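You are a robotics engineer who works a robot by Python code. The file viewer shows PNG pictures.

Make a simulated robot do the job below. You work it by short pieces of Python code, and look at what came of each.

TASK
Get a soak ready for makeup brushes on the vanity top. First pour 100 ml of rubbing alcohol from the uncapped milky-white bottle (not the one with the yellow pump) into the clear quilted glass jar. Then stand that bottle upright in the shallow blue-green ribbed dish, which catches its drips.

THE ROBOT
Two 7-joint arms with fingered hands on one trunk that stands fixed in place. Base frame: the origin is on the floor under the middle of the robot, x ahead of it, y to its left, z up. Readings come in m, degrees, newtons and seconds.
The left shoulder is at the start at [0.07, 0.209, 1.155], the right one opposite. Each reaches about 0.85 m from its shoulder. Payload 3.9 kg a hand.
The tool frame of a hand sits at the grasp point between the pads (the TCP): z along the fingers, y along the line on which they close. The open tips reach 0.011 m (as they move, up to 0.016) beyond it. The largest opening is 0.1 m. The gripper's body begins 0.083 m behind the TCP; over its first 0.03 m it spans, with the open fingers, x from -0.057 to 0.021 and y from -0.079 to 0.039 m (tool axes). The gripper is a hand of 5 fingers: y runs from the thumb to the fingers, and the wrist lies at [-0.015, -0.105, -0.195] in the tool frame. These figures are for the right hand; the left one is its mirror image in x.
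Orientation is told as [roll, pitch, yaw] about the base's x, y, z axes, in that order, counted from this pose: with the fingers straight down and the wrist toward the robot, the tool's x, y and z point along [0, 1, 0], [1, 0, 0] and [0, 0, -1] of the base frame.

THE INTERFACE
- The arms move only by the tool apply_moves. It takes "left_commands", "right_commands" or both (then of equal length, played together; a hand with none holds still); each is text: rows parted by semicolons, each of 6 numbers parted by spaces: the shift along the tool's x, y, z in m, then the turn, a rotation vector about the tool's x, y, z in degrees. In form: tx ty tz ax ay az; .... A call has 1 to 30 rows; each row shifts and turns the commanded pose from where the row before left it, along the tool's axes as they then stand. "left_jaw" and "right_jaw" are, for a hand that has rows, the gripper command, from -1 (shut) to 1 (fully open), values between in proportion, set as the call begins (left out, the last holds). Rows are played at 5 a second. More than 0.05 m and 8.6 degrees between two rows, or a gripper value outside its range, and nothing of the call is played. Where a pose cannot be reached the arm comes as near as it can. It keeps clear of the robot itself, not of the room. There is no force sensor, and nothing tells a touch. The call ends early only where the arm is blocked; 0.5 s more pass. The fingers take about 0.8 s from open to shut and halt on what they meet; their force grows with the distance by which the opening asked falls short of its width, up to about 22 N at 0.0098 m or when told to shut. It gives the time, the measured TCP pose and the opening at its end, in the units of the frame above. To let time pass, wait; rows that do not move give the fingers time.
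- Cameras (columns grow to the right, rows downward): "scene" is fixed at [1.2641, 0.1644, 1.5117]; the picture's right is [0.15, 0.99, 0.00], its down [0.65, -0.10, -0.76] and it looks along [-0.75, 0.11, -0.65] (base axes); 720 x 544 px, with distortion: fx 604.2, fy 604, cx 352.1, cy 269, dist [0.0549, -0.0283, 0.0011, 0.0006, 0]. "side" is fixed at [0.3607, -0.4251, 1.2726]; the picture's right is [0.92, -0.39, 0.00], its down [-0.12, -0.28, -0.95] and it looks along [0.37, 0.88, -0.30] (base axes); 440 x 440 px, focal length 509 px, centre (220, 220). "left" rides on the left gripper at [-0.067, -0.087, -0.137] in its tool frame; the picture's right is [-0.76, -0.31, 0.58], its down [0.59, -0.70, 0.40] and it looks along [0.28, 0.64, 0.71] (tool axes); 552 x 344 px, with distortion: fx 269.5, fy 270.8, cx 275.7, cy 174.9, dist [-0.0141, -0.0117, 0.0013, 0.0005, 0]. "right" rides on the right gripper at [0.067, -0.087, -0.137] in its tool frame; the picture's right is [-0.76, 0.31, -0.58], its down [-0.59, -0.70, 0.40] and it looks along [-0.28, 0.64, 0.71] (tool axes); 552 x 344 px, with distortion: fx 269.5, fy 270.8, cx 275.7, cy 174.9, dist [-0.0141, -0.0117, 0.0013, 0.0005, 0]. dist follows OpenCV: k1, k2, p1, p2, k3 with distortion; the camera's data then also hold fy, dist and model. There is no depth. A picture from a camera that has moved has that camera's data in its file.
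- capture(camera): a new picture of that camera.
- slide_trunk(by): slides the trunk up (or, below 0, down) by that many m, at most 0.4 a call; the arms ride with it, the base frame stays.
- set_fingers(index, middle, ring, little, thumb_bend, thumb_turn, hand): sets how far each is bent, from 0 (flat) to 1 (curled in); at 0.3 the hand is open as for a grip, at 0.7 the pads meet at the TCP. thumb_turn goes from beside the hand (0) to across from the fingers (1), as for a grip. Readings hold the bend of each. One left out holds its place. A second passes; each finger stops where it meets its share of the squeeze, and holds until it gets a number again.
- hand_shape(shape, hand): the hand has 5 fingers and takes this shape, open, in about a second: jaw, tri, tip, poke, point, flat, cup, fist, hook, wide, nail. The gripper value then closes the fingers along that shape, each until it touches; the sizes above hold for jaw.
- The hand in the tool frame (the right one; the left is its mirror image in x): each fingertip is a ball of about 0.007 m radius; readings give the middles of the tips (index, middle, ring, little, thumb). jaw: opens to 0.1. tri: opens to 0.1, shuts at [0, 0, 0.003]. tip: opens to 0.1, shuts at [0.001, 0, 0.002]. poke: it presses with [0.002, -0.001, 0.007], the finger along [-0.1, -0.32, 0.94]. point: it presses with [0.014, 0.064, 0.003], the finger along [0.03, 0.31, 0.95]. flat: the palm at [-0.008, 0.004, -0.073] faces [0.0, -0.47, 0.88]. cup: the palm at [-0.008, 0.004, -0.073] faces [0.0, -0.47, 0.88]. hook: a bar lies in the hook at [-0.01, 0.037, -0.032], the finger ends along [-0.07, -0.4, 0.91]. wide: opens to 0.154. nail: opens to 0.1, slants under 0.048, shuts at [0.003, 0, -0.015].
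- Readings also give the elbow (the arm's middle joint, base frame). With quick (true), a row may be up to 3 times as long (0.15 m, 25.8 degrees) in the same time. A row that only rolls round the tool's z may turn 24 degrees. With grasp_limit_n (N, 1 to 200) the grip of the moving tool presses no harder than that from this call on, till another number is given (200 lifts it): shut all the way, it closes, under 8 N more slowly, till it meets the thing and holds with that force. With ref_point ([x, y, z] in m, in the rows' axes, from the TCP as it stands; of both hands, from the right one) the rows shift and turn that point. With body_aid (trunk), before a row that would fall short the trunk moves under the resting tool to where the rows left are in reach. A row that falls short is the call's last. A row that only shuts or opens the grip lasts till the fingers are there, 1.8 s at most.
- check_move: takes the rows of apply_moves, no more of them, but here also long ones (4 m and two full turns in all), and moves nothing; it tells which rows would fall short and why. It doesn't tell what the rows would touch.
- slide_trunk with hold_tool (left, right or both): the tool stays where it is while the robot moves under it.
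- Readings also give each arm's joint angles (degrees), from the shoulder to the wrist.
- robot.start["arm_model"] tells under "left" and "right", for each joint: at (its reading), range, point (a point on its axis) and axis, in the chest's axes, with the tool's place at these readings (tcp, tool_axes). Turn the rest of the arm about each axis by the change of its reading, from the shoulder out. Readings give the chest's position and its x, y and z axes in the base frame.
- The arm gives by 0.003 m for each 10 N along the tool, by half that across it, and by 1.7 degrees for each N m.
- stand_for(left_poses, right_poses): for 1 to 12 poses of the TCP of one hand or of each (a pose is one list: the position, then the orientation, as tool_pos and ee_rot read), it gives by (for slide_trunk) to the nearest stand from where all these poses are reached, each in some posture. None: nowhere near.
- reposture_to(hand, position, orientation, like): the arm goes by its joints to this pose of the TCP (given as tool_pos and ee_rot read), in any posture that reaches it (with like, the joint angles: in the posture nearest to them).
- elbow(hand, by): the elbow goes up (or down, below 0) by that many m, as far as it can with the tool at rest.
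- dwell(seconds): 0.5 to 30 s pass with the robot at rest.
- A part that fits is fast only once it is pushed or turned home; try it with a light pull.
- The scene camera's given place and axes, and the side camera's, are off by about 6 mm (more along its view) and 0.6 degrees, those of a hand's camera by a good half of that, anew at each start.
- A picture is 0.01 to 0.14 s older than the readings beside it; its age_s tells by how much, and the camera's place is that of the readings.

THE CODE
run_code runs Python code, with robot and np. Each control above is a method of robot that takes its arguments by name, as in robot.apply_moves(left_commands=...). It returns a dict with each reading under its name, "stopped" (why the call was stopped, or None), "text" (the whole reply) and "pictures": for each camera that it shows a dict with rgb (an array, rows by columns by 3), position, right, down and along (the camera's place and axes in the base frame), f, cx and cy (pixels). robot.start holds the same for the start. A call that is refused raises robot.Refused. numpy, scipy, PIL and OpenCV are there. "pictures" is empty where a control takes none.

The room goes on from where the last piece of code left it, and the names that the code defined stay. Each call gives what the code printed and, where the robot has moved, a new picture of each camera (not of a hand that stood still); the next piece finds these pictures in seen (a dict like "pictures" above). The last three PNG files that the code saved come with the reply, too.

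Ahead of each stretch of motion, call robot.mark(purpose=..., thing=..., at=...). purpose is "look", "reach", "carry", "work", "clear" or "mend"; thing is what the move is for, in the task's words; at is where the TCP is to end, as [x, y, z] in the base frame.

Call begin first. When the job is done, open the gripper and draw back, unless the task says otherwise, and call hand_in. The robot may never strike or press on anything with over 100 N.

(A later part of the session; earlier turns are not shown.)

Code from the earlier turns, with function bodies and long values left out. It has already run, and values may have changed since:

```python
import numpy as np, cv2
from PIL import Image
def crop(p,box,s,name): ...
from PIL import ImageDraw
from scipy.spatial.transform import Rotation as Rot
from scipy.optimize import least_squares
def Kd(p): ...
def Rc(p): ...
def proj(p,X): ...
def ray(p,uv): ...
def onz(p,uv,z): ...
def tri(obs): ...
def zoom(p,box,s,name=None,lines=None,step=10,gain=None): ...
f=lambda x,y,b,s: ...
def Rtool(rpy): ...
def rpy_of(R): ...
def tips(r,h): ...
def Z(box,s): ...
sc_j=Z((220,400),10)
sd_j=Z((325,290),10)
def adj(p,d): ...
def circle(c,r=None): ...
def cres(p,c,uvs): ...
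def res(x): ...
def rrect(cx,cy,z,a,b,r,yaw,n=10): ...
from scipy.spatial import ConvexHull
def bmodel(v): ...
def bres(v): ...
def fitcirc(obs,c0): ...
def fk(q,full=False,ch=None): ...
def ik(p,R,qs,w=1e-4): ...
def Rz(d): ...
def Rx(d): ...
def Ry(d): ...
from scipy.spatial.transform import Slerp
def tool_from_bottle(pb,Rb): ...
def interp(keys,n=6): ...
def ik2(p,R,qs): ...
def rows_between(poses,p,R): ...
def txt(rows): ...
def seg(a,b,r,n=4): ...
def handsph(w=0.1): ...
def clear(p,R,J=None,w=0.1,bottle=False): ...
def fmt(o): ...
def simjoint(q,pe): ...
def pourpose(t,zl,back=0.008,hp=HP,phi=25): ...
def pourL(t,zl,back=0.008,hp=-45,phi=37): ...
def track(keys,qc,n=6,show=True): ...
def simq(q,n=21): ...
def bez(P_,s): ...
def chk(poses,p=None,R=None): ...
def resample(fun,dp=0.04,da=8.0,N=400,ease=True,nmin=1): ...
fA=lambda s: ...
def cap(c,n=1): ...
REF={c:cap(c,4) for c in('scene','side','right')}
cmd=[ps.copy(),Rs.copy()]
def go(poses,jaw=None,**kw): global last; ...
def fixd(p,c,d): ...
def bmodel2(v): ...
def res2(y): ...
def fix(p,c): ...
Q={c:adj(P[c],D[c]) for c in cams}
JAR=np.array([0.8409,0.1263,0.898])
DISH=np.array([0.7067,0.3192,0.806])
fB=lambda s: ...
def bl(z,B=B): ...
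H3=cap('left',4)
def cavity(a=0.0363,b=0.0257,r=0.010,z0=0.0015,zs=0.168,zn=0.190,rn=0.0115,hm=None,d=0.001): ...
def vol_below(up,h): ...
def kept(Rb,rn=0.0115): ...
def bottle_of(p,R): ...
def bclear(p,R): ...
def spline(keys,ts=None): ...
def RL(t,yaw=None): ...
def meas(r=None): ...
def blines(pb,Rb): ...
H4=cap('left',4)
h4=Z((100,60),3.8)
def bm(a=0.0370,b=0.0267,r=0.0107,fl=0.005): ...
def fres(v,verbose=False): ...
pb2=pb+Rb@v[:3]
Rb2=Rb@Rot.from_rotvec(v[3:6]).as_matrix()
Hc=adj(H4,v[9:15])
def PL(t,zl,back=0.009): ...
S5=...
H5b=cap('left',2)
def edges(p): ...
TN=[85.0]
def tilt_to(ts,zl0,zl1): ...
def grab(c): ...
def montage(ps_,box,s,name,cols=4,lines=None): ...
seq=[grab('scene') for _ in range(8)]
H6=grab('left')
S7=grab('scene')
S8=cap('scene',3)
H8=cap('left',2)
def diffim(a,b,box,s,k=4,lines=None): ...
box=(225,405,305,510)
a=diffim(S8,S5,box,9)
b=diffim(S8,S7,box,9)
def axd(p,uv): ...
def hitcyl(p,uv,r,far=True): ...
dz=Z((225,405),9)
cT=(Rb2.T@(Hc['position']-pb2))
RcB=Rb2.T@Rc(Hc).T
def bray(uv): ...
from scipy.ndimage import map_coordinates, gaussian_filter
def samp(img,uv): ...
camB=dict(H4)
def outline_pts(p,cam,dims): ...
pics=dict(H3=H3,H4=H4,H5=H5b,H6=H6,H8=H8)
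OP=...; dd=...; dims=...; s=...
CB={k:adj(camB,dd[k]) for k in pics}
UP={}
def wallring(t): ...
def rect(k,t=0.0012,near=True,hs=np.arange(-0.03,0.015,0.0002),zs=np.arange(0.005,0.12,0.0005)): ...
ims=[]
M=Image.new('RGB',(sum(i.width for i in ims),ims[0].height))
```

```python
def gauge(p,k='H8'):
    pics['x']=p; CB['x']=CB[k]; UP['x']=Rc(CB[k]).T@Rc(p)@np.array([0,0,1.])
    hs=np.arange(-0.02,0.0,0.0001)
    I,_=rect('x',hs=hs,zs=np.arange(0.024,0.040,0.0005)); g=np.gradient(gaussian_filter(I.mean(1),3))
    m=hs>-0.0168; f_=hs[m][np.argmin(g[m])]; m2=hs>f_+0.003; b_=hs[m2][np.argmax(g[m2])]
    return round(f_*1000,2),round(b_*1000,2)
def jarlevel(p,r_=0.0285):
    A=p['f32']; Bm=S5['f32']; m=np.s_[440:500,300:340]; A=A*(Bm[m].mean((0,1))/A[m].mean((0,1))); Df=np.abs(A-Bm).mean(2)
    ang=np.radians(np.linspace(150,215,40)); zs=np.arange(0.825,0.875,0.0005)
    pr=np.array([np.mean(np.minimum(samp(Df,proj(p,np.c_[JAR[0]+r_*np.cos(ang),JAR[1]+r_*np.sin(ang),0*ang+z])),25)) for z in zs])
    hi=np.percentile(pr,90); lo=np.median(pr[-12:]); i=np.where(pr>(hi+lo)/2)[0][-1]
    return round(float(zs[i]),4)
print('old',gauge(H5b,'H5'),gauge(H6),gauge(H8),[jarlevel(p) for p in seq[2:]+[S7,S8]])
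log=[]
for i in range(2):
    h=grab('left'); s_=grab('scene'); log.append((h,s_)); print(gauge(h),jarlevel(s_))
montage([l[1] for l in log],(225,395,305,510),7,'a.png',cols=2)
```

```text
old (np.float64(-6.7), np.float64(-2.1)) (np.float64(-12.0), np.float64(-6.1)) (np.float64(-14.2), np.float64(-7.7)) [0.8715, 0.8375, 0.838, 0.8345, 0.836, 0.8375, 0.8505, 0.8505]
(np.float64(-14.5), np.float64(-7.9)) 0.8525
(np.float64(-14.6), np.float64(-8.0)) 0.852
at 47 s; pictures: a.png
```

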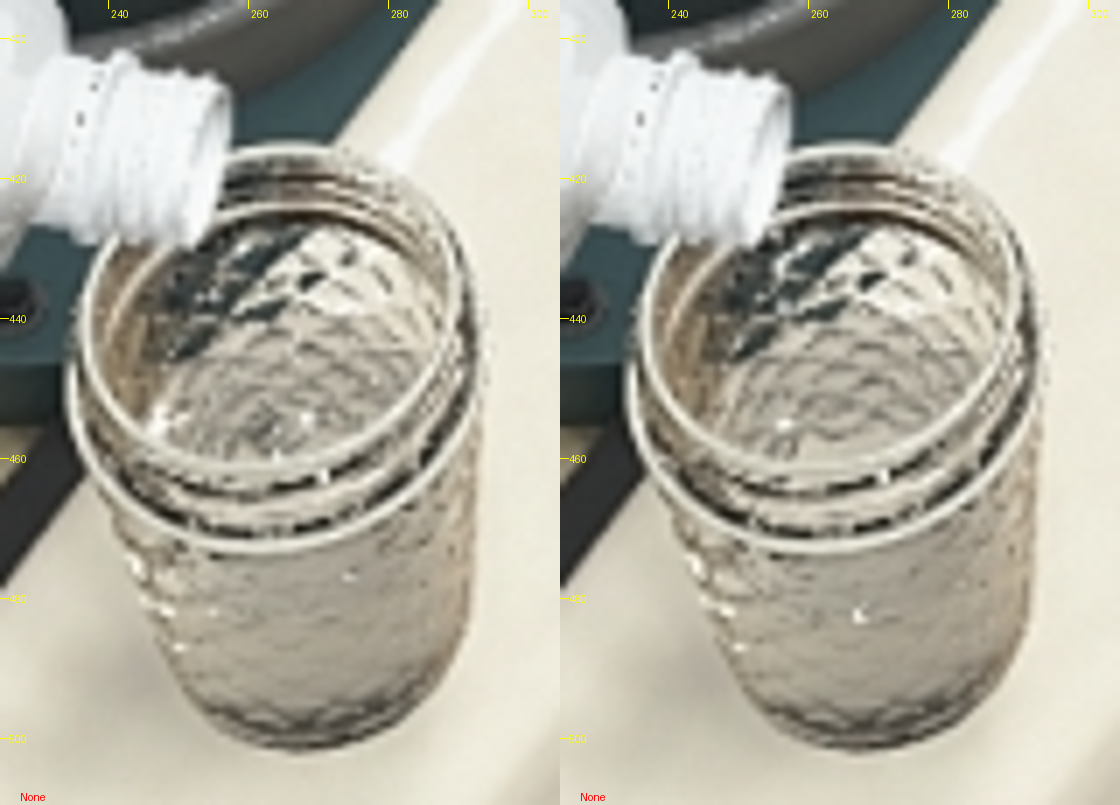

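```python
robot.mark(purpose='work',thing='pour rubbing alcohol into the quilted glass jar',at=[float(v) for v in PL(78,0.942)[0].round(3)])
r=tilt_to([90.1,90.4],0.921,0.921)
for i in range(30):
    g=gauge(grab('left')); print(g,end=' ')
    if 0.5*(g[0]+(-14.6+(g[1]+8.0)*1.375))<=-15.75: break
Hend=pics['x']
Wb=[PL(88.5,0.922),PL(85.5,0.925),PL(82,0.933),PL(79.5,0.940),PL(78,0.945)]
r=go(Wb); TN[0]=78
```

```text
t 48.4 stopped None pos [0.7979 0.0141 0.939 ] err mm [-1.3  2.1  0. ] deg [-0.05  0.07 -0.17] w 0.061 q [85.3, 17.6, 56.6, 54.6, -73.1, 41.6, -12.4] chest [-0.0001, -0.0003, 1.1538]
(np.float64(-15.3), np.float64(-8.5)) (np.float64(-15.0), np.float64(-8.3)) (np.float64(-15.1), np.float64(-9.0)) (np.float64(-15.5), np.float64(-8.7)) (np.float64(-15.8), np.float64(-8.7)) (np.float64(-15.8), np.float64(-9.0)) t 53.1 stopped None pos [0.7982 0.0116 0.9366] err mm [-0.6  0.7 -1.8] deg [-0.01  0.6  -0.13] w 0.061 q [87.9, 17.4, 54.5, 56.8, -69.3, 39.3, -24.7] chest [-0.0001, -0.0004, 1.1537]
at 53 s; pictures: scene, left, side
```

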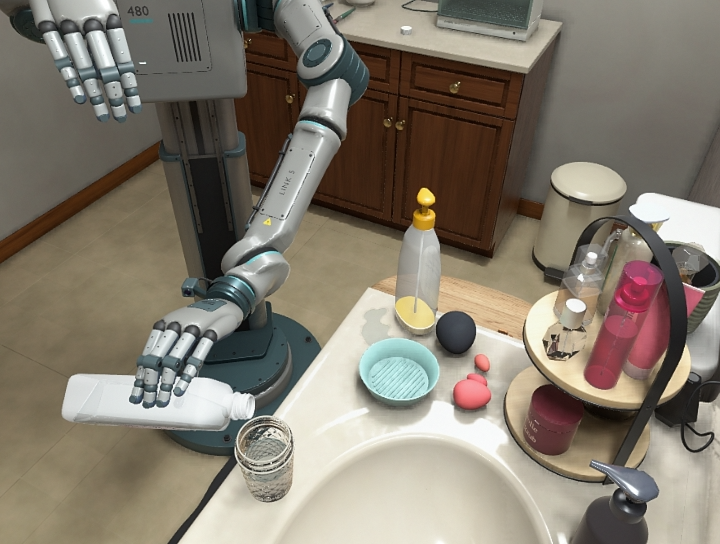

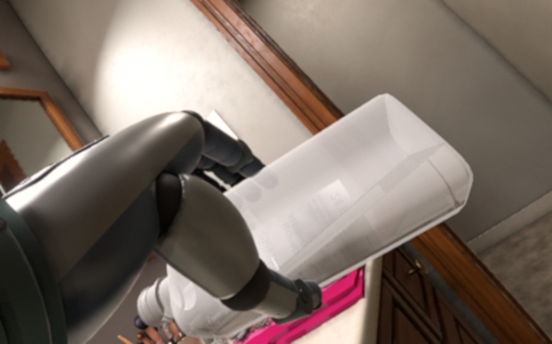

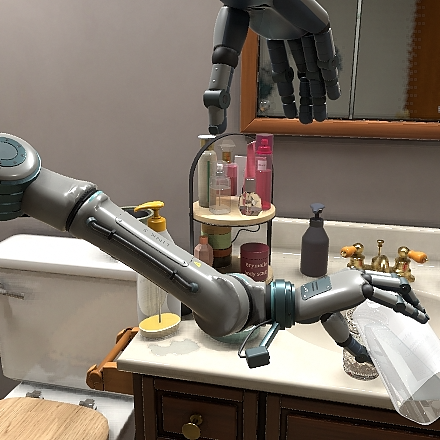

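```python
r=robot.dwell(seconds=2.0); last=r
S9=cap('scene',4); H9=cap('left',3); R9=cap('right',3)
print([jarlevel(S9,r_) for r_ in (0.027,0.0285,0.030)])
LV=[(circle([JAR[0],JAR[1],0.855,0.0285]),(0,0,255))]
box=(225,405,305,510)
a=zoom(S9,box,7,gain=(90,250)); b=diffim(S9,REF['scene'],box,7,k=3); c=zoom(S9,box,7,lines=LV)
M=Image.new('RGB',(a.width*3,a.height)); M.paste(a,(0,0)); M.paste(b,(a.width,0)); M.paste(c,(2*a.width,0)); M.save('a.png')
def fitcam(p,d0):
    d=d0.copy()
    for it in range(2):
        op=outline_pts(p,adj(camB,d),dims); M_=bm(*dims)
        def rr(e):
            h=ConvexHull(proj(adj(camB,e),M_)).equations
            return np.r_[np.max(op@h[:,:2].T+h[:,2],axis=1)/0.7,(e-d0)[:3]/0.002,(e-d0)[3:]/0.012]
        d=least_squares(rr,d,x_scale=0.001,loss='soft_l1',max_nfev=20).x
    return d
def addpic(k,p,d0):
    pics[k]=p; dd[k]=fitcam(p,d0); CB[k]=adj(camB,dd[k]); UP[k]=Rc(CB[k]).T@Rc(p)@np.array([0,0,1.]); print(k,(dd[k][:3]*1000).round(1),np.degrees(dd[k][3:]).round(2),UP[k].round(3))
addpic('H9',H9,dd['H8'])
def showrect(ks,name,hs):
    ims=[]
    for k in ks:
        I,_=rect(k,hs=hs); g=np.gradient(gaussian_filter(I,(1.5,2)),axis=0)
        A=np.r_[np.clip((I[::-1]-100)*2.0,0,255),np.clip(128+g[::-1]*90,0,255)].astype(np.uint8)
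        im=Image.fromarray(A).resize((A.shape[1]*2,A.shape[0]*2)).convert('RGB'); d=ImageDraw.Draw(im); d.text((200,2),k,fill=(255,0,0))
        for h in range(int(round(hs[0]*1000)),int(hs[-1]*1000),5):
            for off in (0,len(hs)*2):
                yy=off+(len(hs)-0.5-(h/1000-hs[0])/0.0002)*2; d.line([0,yy,10,yy],fill=(255,0,0)); d.text((12,yy-5),str(h),fill=(255,0,0))
        ims.append(im)
    M=Image.new('RGB',(sum(i.width for i in ims),ims[0].height))
    for i,im in enumerate(ims): M.paste(im,(i*im.width,0))
    M.save(name)
showrect(['H5','H9'],'b.png',np.arange(-0.03,0.015,0.0002))
CV,CW=cavity(a=dims[0]-0.0012,b=dims[1]-0.0012,r=dims[2]-0.0012,zs=0.171,zn=0.194,hm=0.218)
for k,hh in (('H5',(-6.7,-6.3)),('H9',(-14,-15,-16,-17,-18,-19))):
    print(k,[(h,round(vol_below(UP[k],h/1000+UP[k][2]*0.088))) for h in hh])
print('upright',[(z,round(vol_below(np.array([0,0,1.]),z))) for z in (0.068,0.07,0.072)])
```

```text
[0.86, 0.8575, 0.8555]
H9 [-2.  -0.6  4. ] [ 1.99 -0.03  0.68] [-0.511 -0.841  0.178]
H5 [(-6.7, 272), (-6.3, 277)]
H9 [(-14, 188), (-15, 178), (-16, 168), (-17, 159), (-18, 149), (-19, 140)]
upright [(0.068, 260), (0.07, 267), (0.072, 275)]
at 56 s; pictures: scene, side, a.png, b.png
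```

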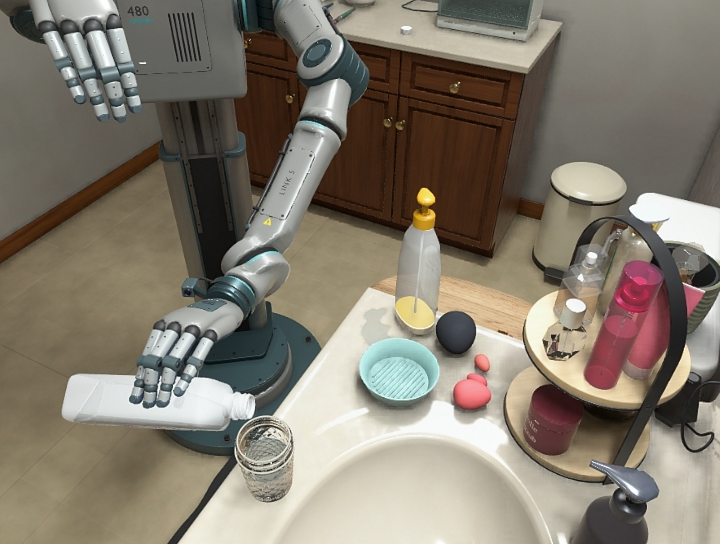

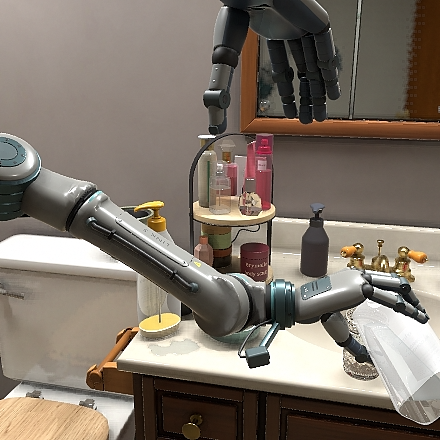

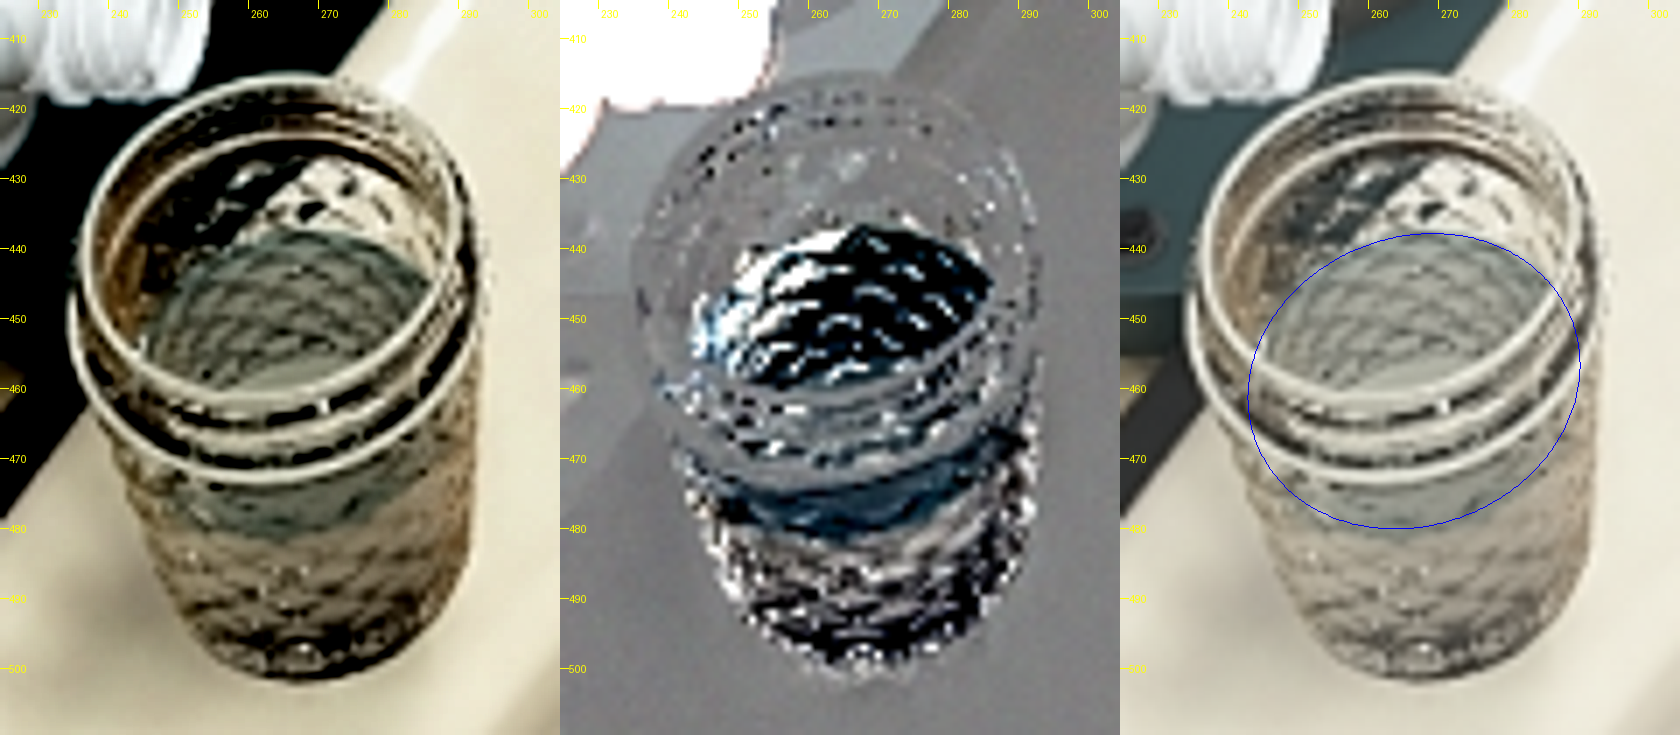

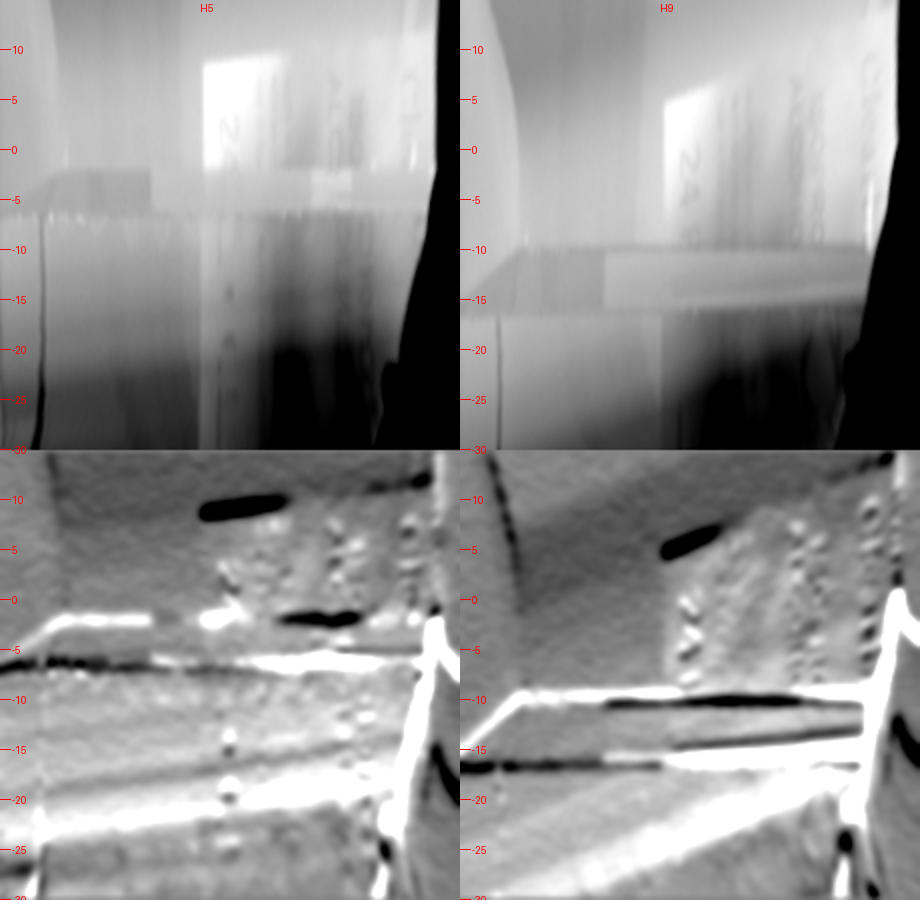

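```python
for yaw in (40,50,60,70):
    p,R=tool_from_bottle(DISH,Rz(yaw)); o=[]
    for b in (0,0.03,0.06,0.09):
        o.append(round(clear(p-b*Rz(yaw)[:,0]+0.003*Rz(yaw)[:,1],R)['pump']*1000))
    print(yaw,o,fmt({k:v for k,v in clear(p,R).items() if v<0.08}))
YD=55
pm,Rm=meas(); cmd[0],cmd[1]=pm.copy(),Rm.copy()
def TBp(pb,Rb): return tool_from_bottle(np.array(pb,float),Rb)
kE=[(pm,Rm),(np.array([0.797,0.018,0.972]),RL(62)),(np.array([0.78,0.06,1.015]),Rz(5)@RL(36)),(np.array([0.752,0.15,1.025]),Rz(19)@RL(12)),TBp(DISH+[0.012,-0.055,0.092],Rz(48)),TBp(DISH+[0,0,0.042],Rz(YD))]
WE=resample(spline(kE),dp=0.03,da=5.5); print(len(WE))
for p,R in WE:
    Rb=bottle_of(p,R)[1]; print(p.round(3),round(np.degrees(np.arccos(min(1,Rb[2,2])))),fmt({k:v for k,v in {**clear(p,R,w=0.08),**bclear(p,R)}.items() if v<0.06}))
pd_,Rd_=TBp(DISH,Rz(YD))
print(chk(WE+[(pd_,Rd_),(pd_-0.07*Rz(YD)[:,0],Rd_),(pd_-0.16*Rz(YD)[:,0]+[0,0,0.08],Rd_)],*cmd))
```

```text
40 [8, 5, 14, 21] pump 11 black 44 dish 58 top 37
50 [14, 19, 26, 40] pump 17 black 47 dish 58 top 37
60 [21, 29, 40, 59] pump 24 black 51 dish 58 top 37
70 [28, 37, 54, 77] pump 31 black 57 dish 58 top 37
21
[0.798 0.012 0.943] 76 Bjar 19
[0.798 0.014 0.955] 70 Bjar 37
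[0.797 0.016 0.966] 65 Bjar 52
[0.796 0.02  0.977] 59 
[0.794 0.026 0.987] 54 
[0.791 0.034 0.997] 49 
[0.787 0.043 1.006] 44 
[0.782 0.054 1.013] 38 
[0.778 0.066 1.017] 34 
[0.773 0.081 1.019] 29 Bjar 52
[0.768 0.097 1.022] 24 Bjar 42
[0.763 0.114 1.023] 19 Bjar 39
[0.757 0.135 1.025] 15 Bjar 36
[0.75  0.158 1.025] 11 Bjar 34
[0.742 0.183 1.022] 7 Bjar 42
[0.733 0.208 1.016] 4 
[0.725 0.235 1.008] 1 
[0.718 0.262 0.998] 0 
[0.713 0.285 0.981] 0 pump 54 Bdish 46
[0.709 0.305 0.96 ] 0 pump 37 Bdish 25 Btop 57
[0.707 0.314 0.949] 0 pump 30 Bpump 56 Bdish 14 Btop 46
every row is in reach
at 56 s; pictures: scene, side
```

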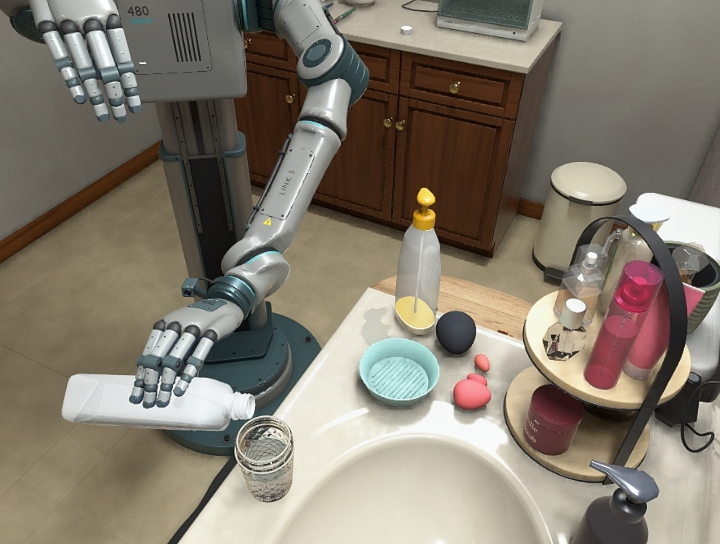

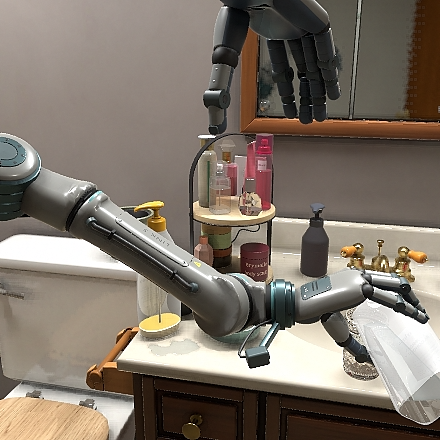

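```python
YD=62
kE=[(pm,Rm),(np.array([0.797,0.018,0.972]),RL(62)),(np.array([0.78,0.06,1.018]),Rz(6)@RL(36)),(np.array([0.750,0.15,1.028]),Rz(23)@RL(12)),TBp(DISH+[0.012,-0.055,0.094],Rz(54)),TBp(DISH+[0,0,0.042],Rz(YD))]
WE=resample(spline(kE),dp=0.028,da=5.5); print(len(WE))
pd_,Rd_=TBp(DISH,Rz(YD))
c=chk(WE+[(pd_,Rd_),(pd_-0.07*Rz(YD)[:,0],Rd_),(pd_-0.14*Rz(YD)[:,0]+[0,0,0.07],Rd_)],*cmd); print(c)
if 'every row' in c:
    robot.mark(purpose='carry',thing='uncapped milky-white bottle',at=[float(v) for v in pd_.round(3)])
    r=go(WE); print(r['left_fingertips'],r['left_elbow'])
    last=robot.dwell(seconds=1.0)
    pb,Rb=bottle_of(*meas()); print(pb,Rb[:,2])
    H10=cap('left',3); S10=cap('scene',3); R10=cap('right',2); D10=cap('side',3)
    LD=[(circle([DISH[0],DISH[1],0.8334,0.0573]),(0,160,255)),(circle([*DISH,0.0443]),(0,160,255))]
    zoom(H10,(100,20,552,344),3.4,'a.png',blines(pb,Rb)+LD,step=20)
    zoom(S10,(330,200,500,420),5.5,'b.png',blines(pb,Rb)+LD,step=20)
    zoom(D10,(120,160,400,390),5,'c.png',blines(pb,Rb)+LD,step=20)
```

```text
22
every row is in reach
t 60.5 stopped None pos [0.7061 0.3163 0.949 ] err mm [-1.9  1.8 -0.1] deg [-0.09 -0.4  -0.06] w 0.059 q [120.5, 6.1, 7.2, 91.0, 9.8, 69.9, -124.6] chest [-0.0005, 0.0003, 1.1517]
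[[-0.0061, 0.0376, 0.0046], [0.0109, 0.0385, 0.0041], [0.0278, 0.0375, 0.0012], [0.0434, 0.041, -0.0148], [-0.0014, -0.0456, 0.0038]] [0.3344, 0.2382, 1.271]
[0.70521934 0.32193804 0.84803056] [-0.00705244  0.00158218  0.99997388]
at 61 s; pictures: scene, left, side, a.png, b.png, c.png
```

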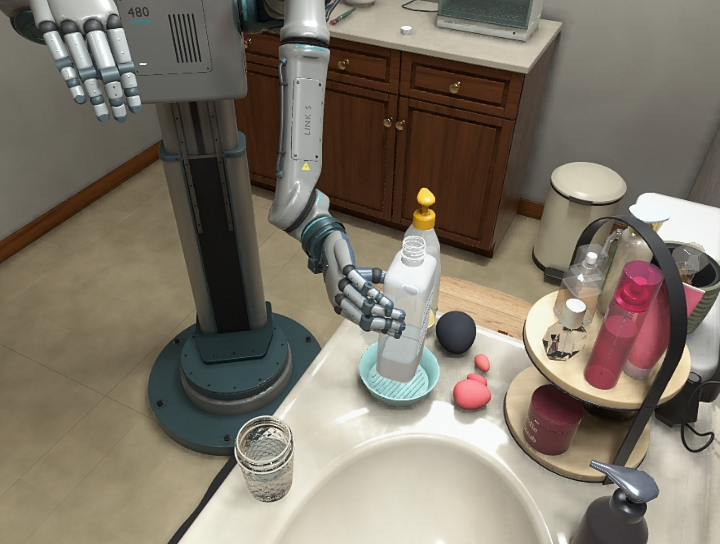

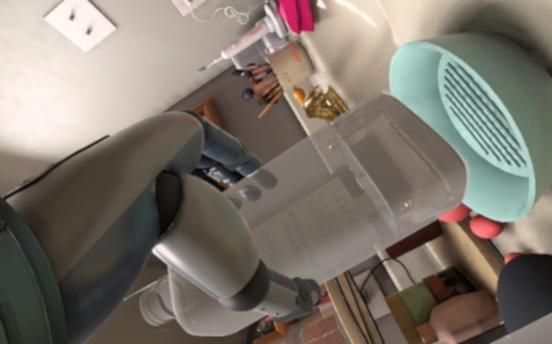

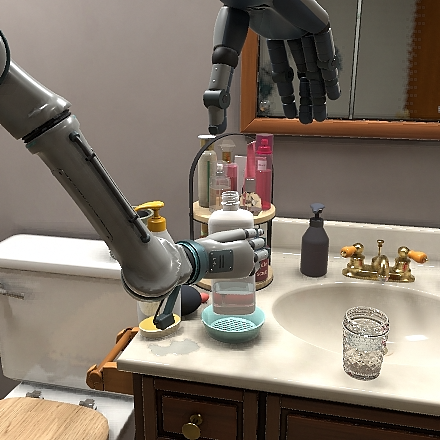

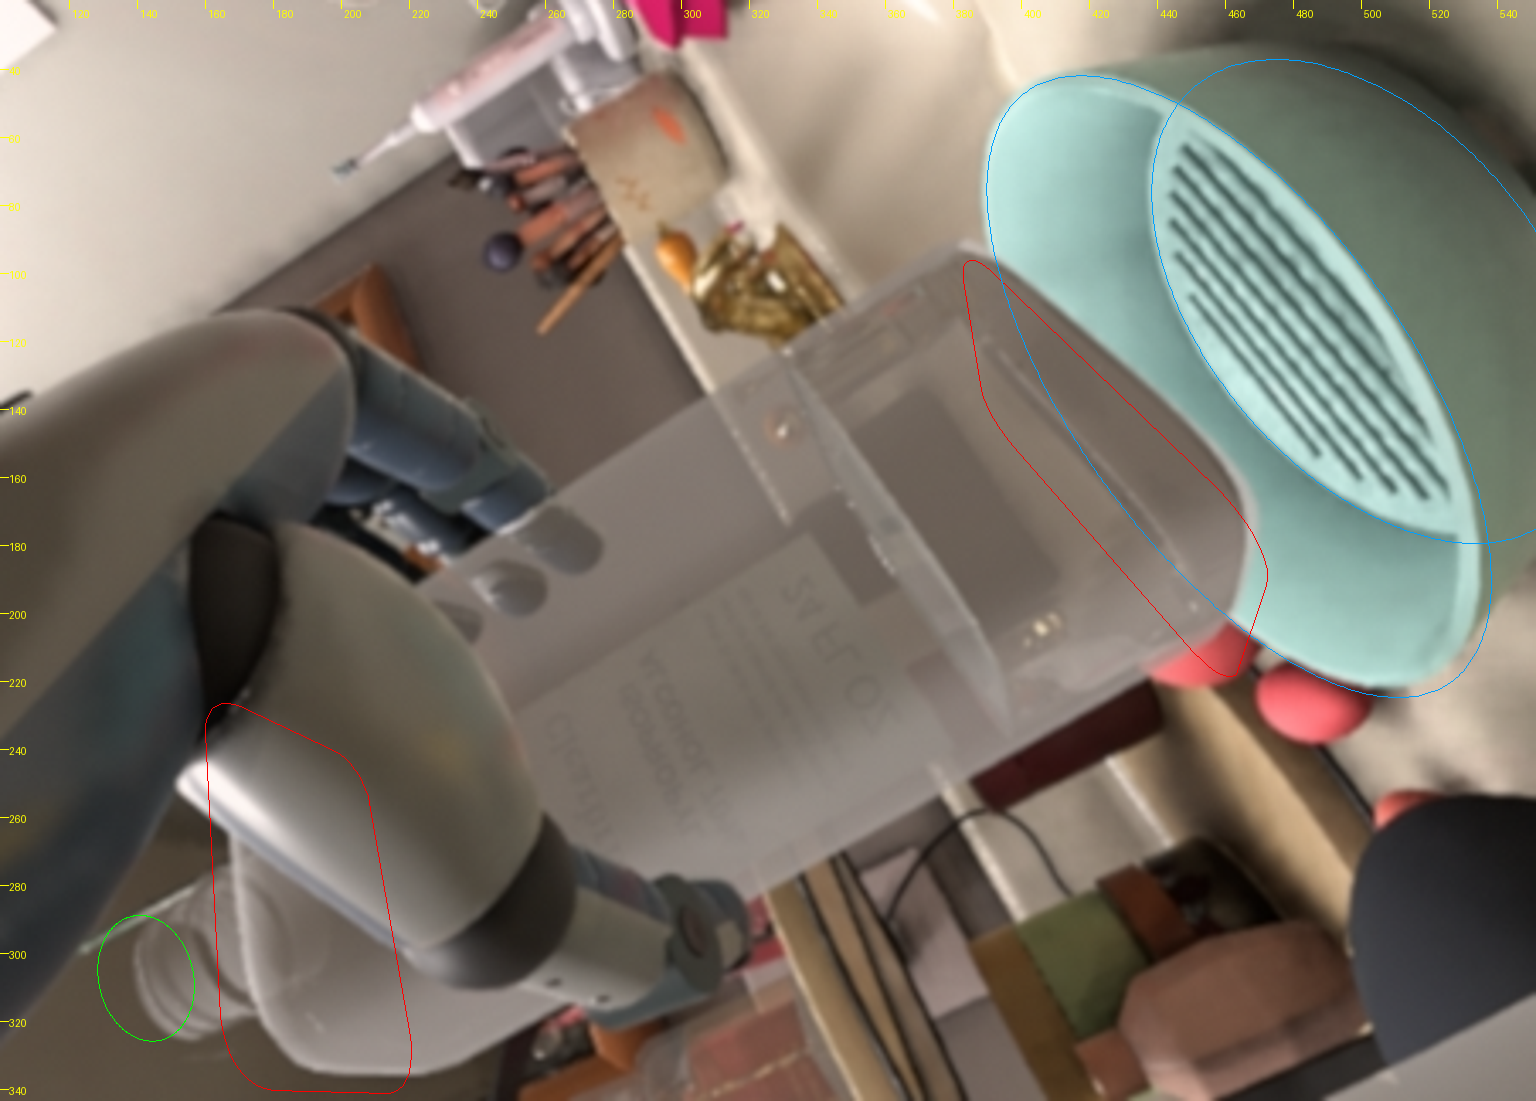

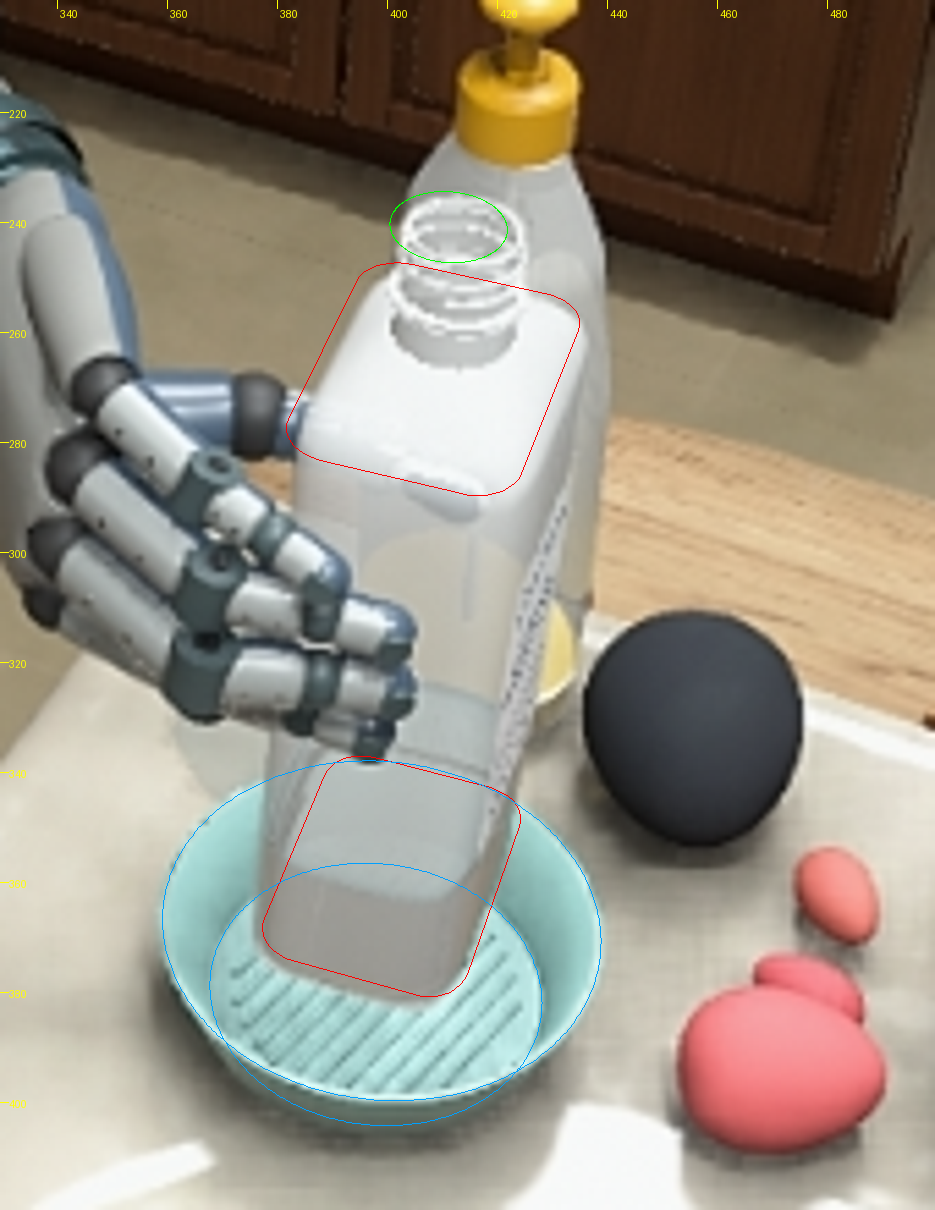

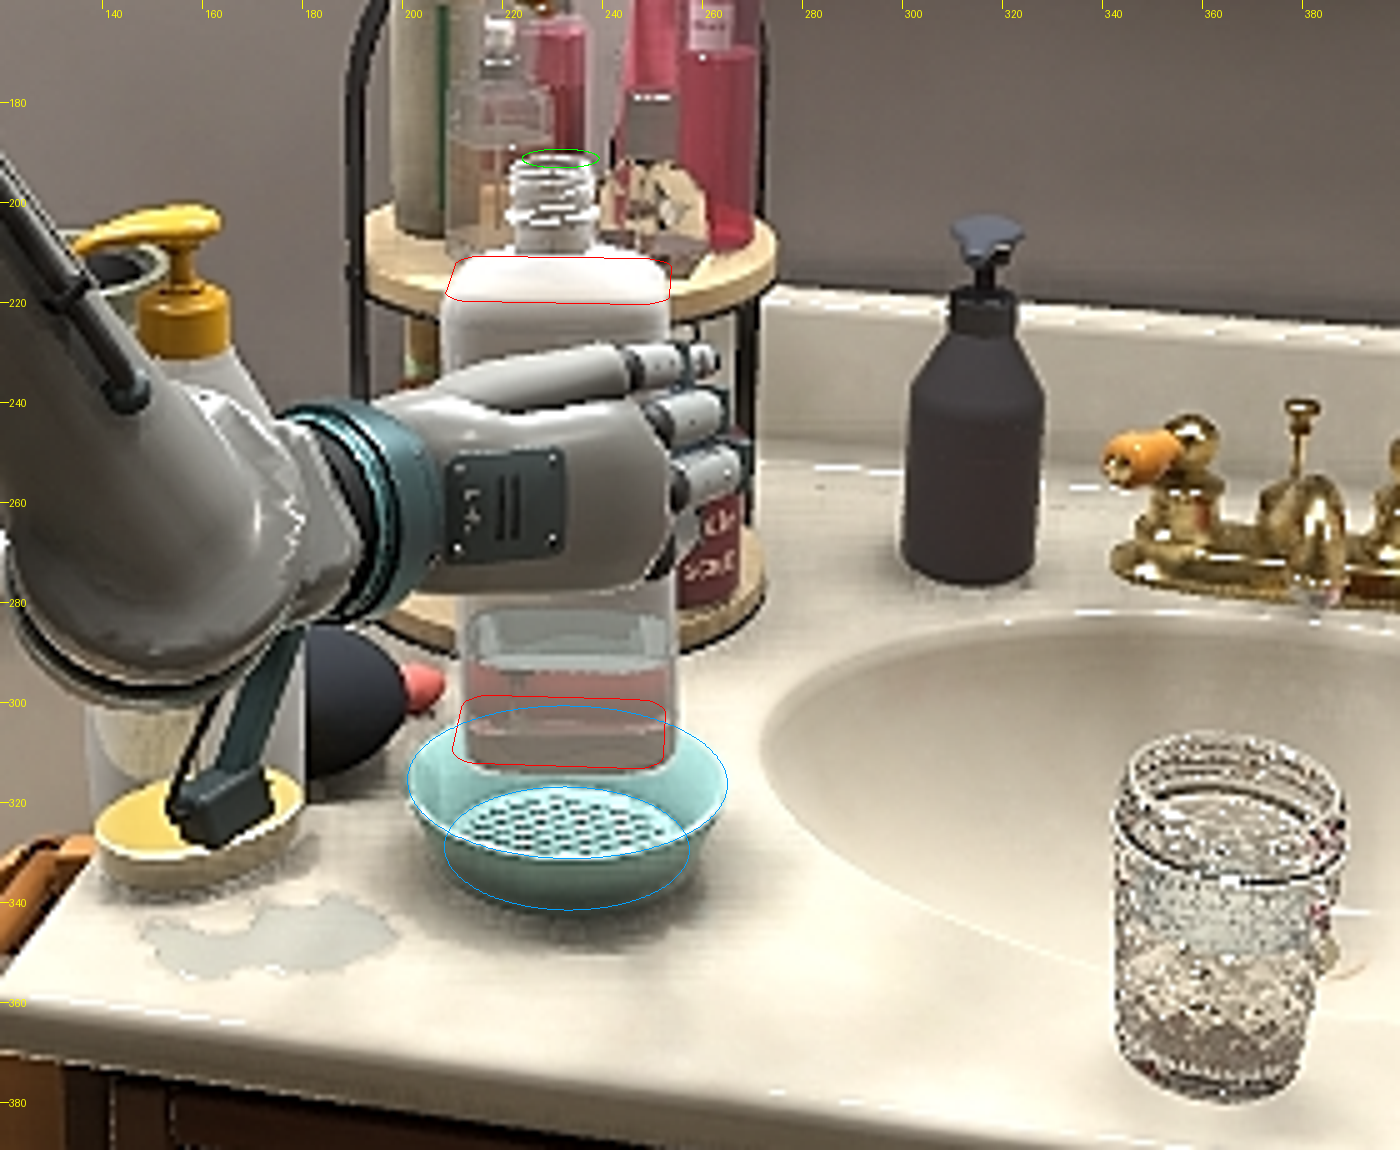

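```python
s10=Z((330,200),5.5); d10=Z((120,160),5); h10=Z((100,20),3.4)
sil10=[(H10,h10((430,572),(600,464),(800,337),(955,243),(1010,258),(1120,350),(1225,450),(1259,520),(1245,605),(1130,675),(950,778),(770,885),(540,1022),(420,1074),(300,1068),(140,975),(185,1036))),
 (S10,s10((296,450),(285,600),(272,740),(255,920),(275,968),(340,992),(430,1007),(470,970),(510,850),(545,650),(575,450),(585,345),(462,196),(403,225),(524,225))),
 (D10,d10((441,310),(445,360),(456,610),(461,700),(468,765),(520,772),(640,774),(678,740),(676,620),(669,290),(550,157)))]
def fres(v):
    pb2=pb+v[:3]; Rb2_=Rot.from_rotvec(v[3:6]).as_matrix()@Rb; M=pb2+bm(*v[6:9])@Rb2_.T; o=[]
    for k,(p,uv) in enumerate(sil10):
        if k==0: p=adj(p,np.r_[v[9:15]])
        h=ConvexHull(proj(p,M)).equations; o+=[np.max(h[:,:2]@u+h[:,2])/(1.0 if k==0 else 0.5) for u in uv]
    return np.r_[o,v[9:12]/0.0015,v[12:15]/np.radians(0.3),(v[8]-0.0115)/0.002]
s=least_squares(fres,np.r_[np.zeros(6),0.037,0.0267,0.0115,np.zeros(6)],x_scale=0.001,loss='soft_l1')
v=s.x; print((v[:3]*1000).round(1),np.degrees(v[3:6]).round(2),(v[6:9]*1000).round(1),(v[9:12]*1000).round(1),np.degrees(v[12:]).round(2)); print(s.fun.round(1))
pb3=pb+v[:3]; Rb3=Rot.from_rotvec(v[3:6]).as_matrix()@Rb; print(pb3,Rb3[:,2])
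addpic('H10',H10,dd['H9'])
ims=[]
for k in ('H3','H10'):
    ys=np.arange(-0.03,0.03,0.0002); zs=np.arange(0.0,0.09,0.0002); Yy,Zz=np.meshgrid(ys,zs)
    X=np.c_[np.full(Yy.size,-(dims[1]-0.0012)),-Yy.ravel(),Zz.ravel()]
    I=samp(pics[k]['f32'].mean(2),proj(CB[k],X)).reshape(Yy.shape); lo_,hi_=np.percentile(I,[1,99])
    im=Image.fromarray(np.clip((I[::-1]-lo_)/(hi_-lo_)*255,0,255).astype(np.uint8)).resize((600,900)).convert('RGB'); d=ImageDraw.Draw(im)
    for h in range(0,90,5): yy=900-h*10; d.line([285,yy,315,yy],fill=(255,0,0)); d.text((318,yy-5),str(h),fill=(255,0,0))
    ims.append(im); print(k,CB[k]['position'])
M=Image.new('RGB',(1200,900)); M.paste(ims[0],(0,0)); M.paste(ims[1],(600,0)); M.save('a.png')
lv=lambda z:[(pb3+rrect(0,0,z,0.036,0.0255,0.0105,90)@Rb3.T,(255,0,0))]
a=zoom(D10,(200,265,265,325),10,lines=lv(0.042)); b=zoom(D10,(330,295,400,385),8,lines=[(circle([JAR[0],JAR[1],0.854,0.029]),(255,0,0))]); c=zoom(D10,(330,295,400,385),8)
M=Image.new('RGB',(a.width+2*b.width,b.height)); M.paste(a,(0,0)); M.paste(b,(a.width,0)); M.paste(c,(a.width+b.width,0)); M.save('b.png')
```

```text
[ 3.5 -2.6 -2.2] [-1.86 -1.22  0.01] [37.7 27.1 12.6] [-3.6 -0.2  0.9] [ 0.37 -0.07  0.12]
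[ 1.8  0.9 -0.  -1.4  0.2  0.5 -1.5 -0.3  1.4 -1.8 -1.2  0.5  2.6 -0.2  0.4 -1.5  0.1  0.4 -0.3  0.   0.6 -0.4  0.3 -1.2  0.7 -0.4  0.6  0.4 -1.8 -0.3 -0.2 -0.2  0.3
 -0.3  0.1 -0.2  0.1 -1.2 -0.5  0.1 -0.3 -0.2 -1.2 -2.4 -0.1  0.6  1.2 -0.2  0.4  0.5]
[0.70872537 0.31929075 0.8458278 ] [-0.02831422  0.03406898  0.99901832]
H10 [-0.1  4.5  2. ] [ 2.35 -0.86 -0.43] [-0.015 -0.042  0.999]
H3 [-0.15306166  0.08656685  0.0577882 ]
H10 [-0.15569976  0.08746872  0.06225135]
at 61 s; pictures: a.png, b.png
```

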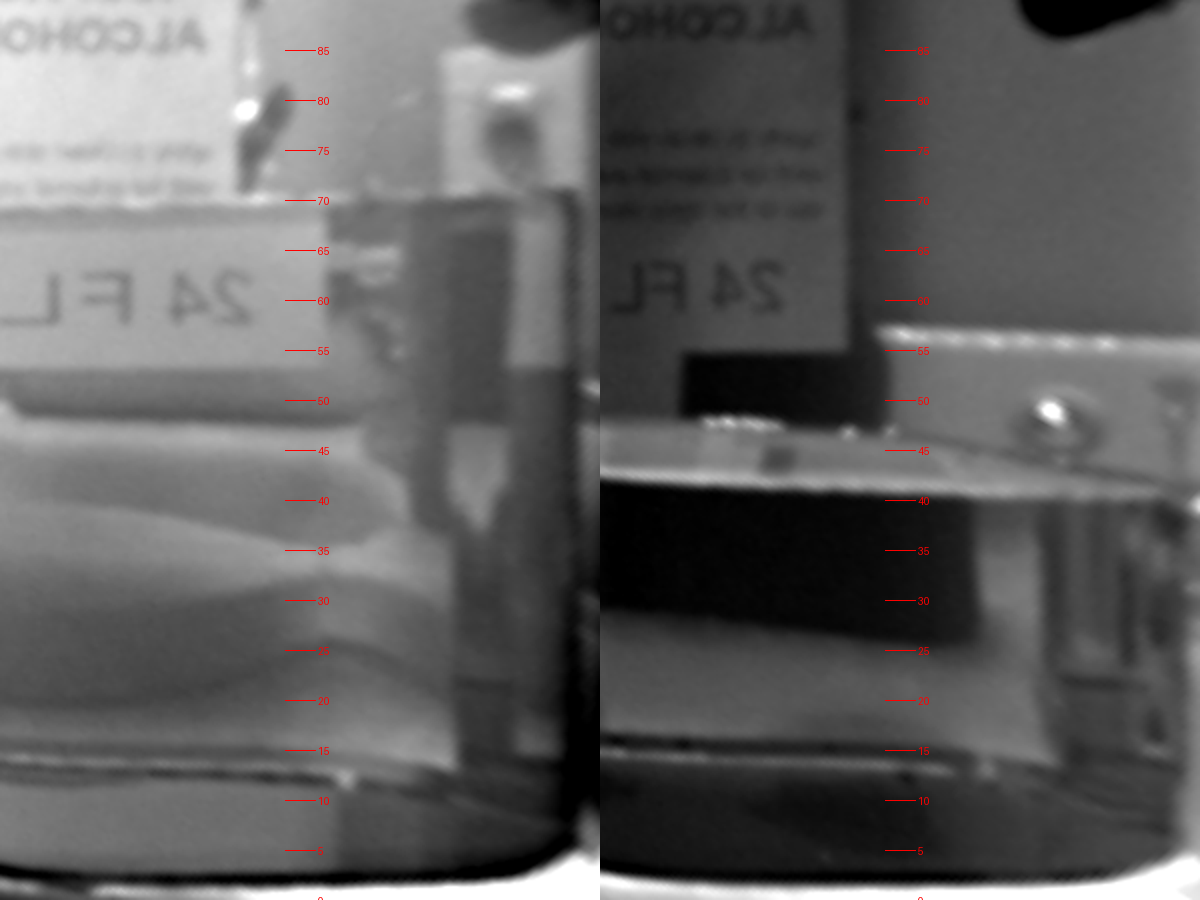

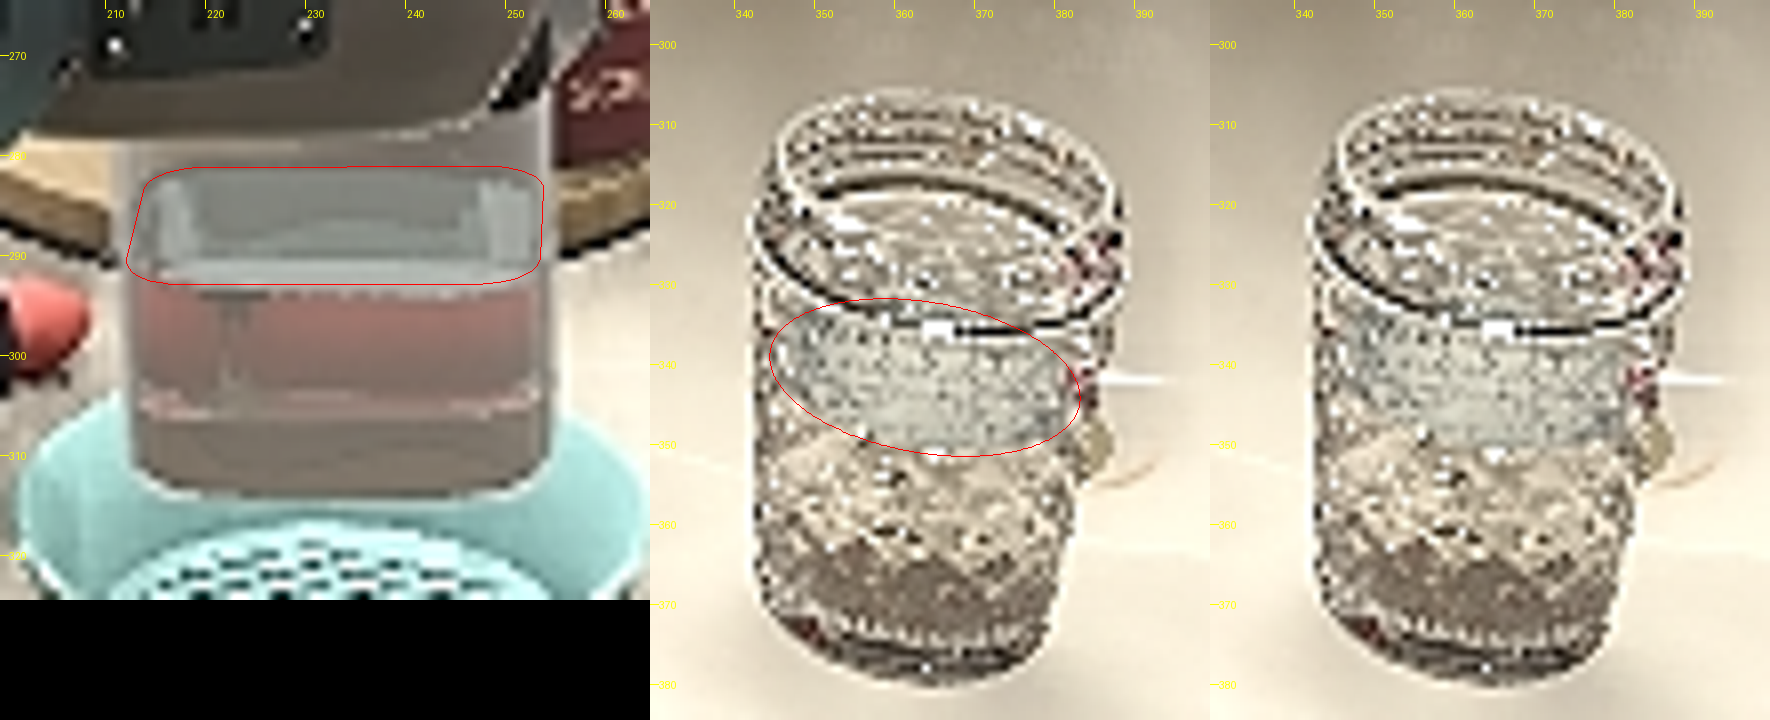

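```python
pm,Rm=meas(); cmd[0],cmd[1]=pm.copy(),Rm.copy()
RBT=Rb3.T@Rm; TB=Rb3.T@(pm-pb3); print(TB.round(4))
YD=np.degrees(np.arctan2(Rb3[1,0],Rb3[0,0]))
tgt=np.array([DISH[0]+0.0002,DISH[1]-0.0005,0.0])
sl=Slerp([0,1],Rot.from_matrix([Rb3,Rz(YD)]))
WF=[]
for a_,z in ((0.3,0.841),(0.7,0.832),(1,0.823),(1,0.816),(1,0.8115),(1,0.8085),(1,0.8065)):
    q=pb3+(tgt-pb3)*a_; q[2]=z; WF.append(TBp(q,sl(a_).as_matrix()))
print(fmt({k:v for k,v in clear(*WF[-1]).items() if v<0.08}),chk(WF,*cmd))
robot.mark(purpose='carry',thing='uncapped milky-white bottle',at=[float(v) for v in WF[-1][0].round(3)])
r=go(WF); print(r['left_fingertips'])
pb,Rb=bottle_of(*meas()); print(pb,Rb[:,2])
H11=cap('left',2); S11=cap('scene',2); D11=cap('side',2)
addpic('H11',H11,dd['H10'])
zoom(H11,(250,30,552,280),5,'a.png',step=20)
a=zoom(S11,(340,230,470,420),5.5,lines=blines(pb,Rb)+LD,step=20); b=zoom(D11,(180,200,290,360),6.5,lines=blines(pb,Rb)+LD,step=20)
M=Image.new('RGB',(a.width+b.width,a.height)); M.paste(a,(0,0)); M.paste(b,(a.width,0)); M.save('b.png')
```

```text
[-0.0048 -0.0025  0.1032]
pump 26 black 56 dish 58 top 40 every row is in reach
t 63.3 stopped None pos [0.7083 0.3132 0.9118] err mm [ 1.4 -0.1  2.1] deg [ 0.16 -0.11  0.01] w 0.0604 q [113.6, 4.5, 7.1, 85.8, 10.0, 71.0, -126.2] chest [-0.0006, 0.0004, 1.1518]
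[[-0.0058, 0.0377, 0.0039], [0.0109, 0.0385, 0.0041], [0.0274, 0.038, 0.0012], [0.0429, 0.0413, -0.0144], [-0.001, -0.0461, 0.0037]]
[0.70850814 0.31889407 0.80862629] [-0.0020005  -0.00275847  0.99999419]
H11 [0.9 4.5 4.3] [ 2.01 -0.25 -0.79] [0.017 0.006 1.   ]
at 63 s; pictures: scene, left, side, a.png, b.png
```

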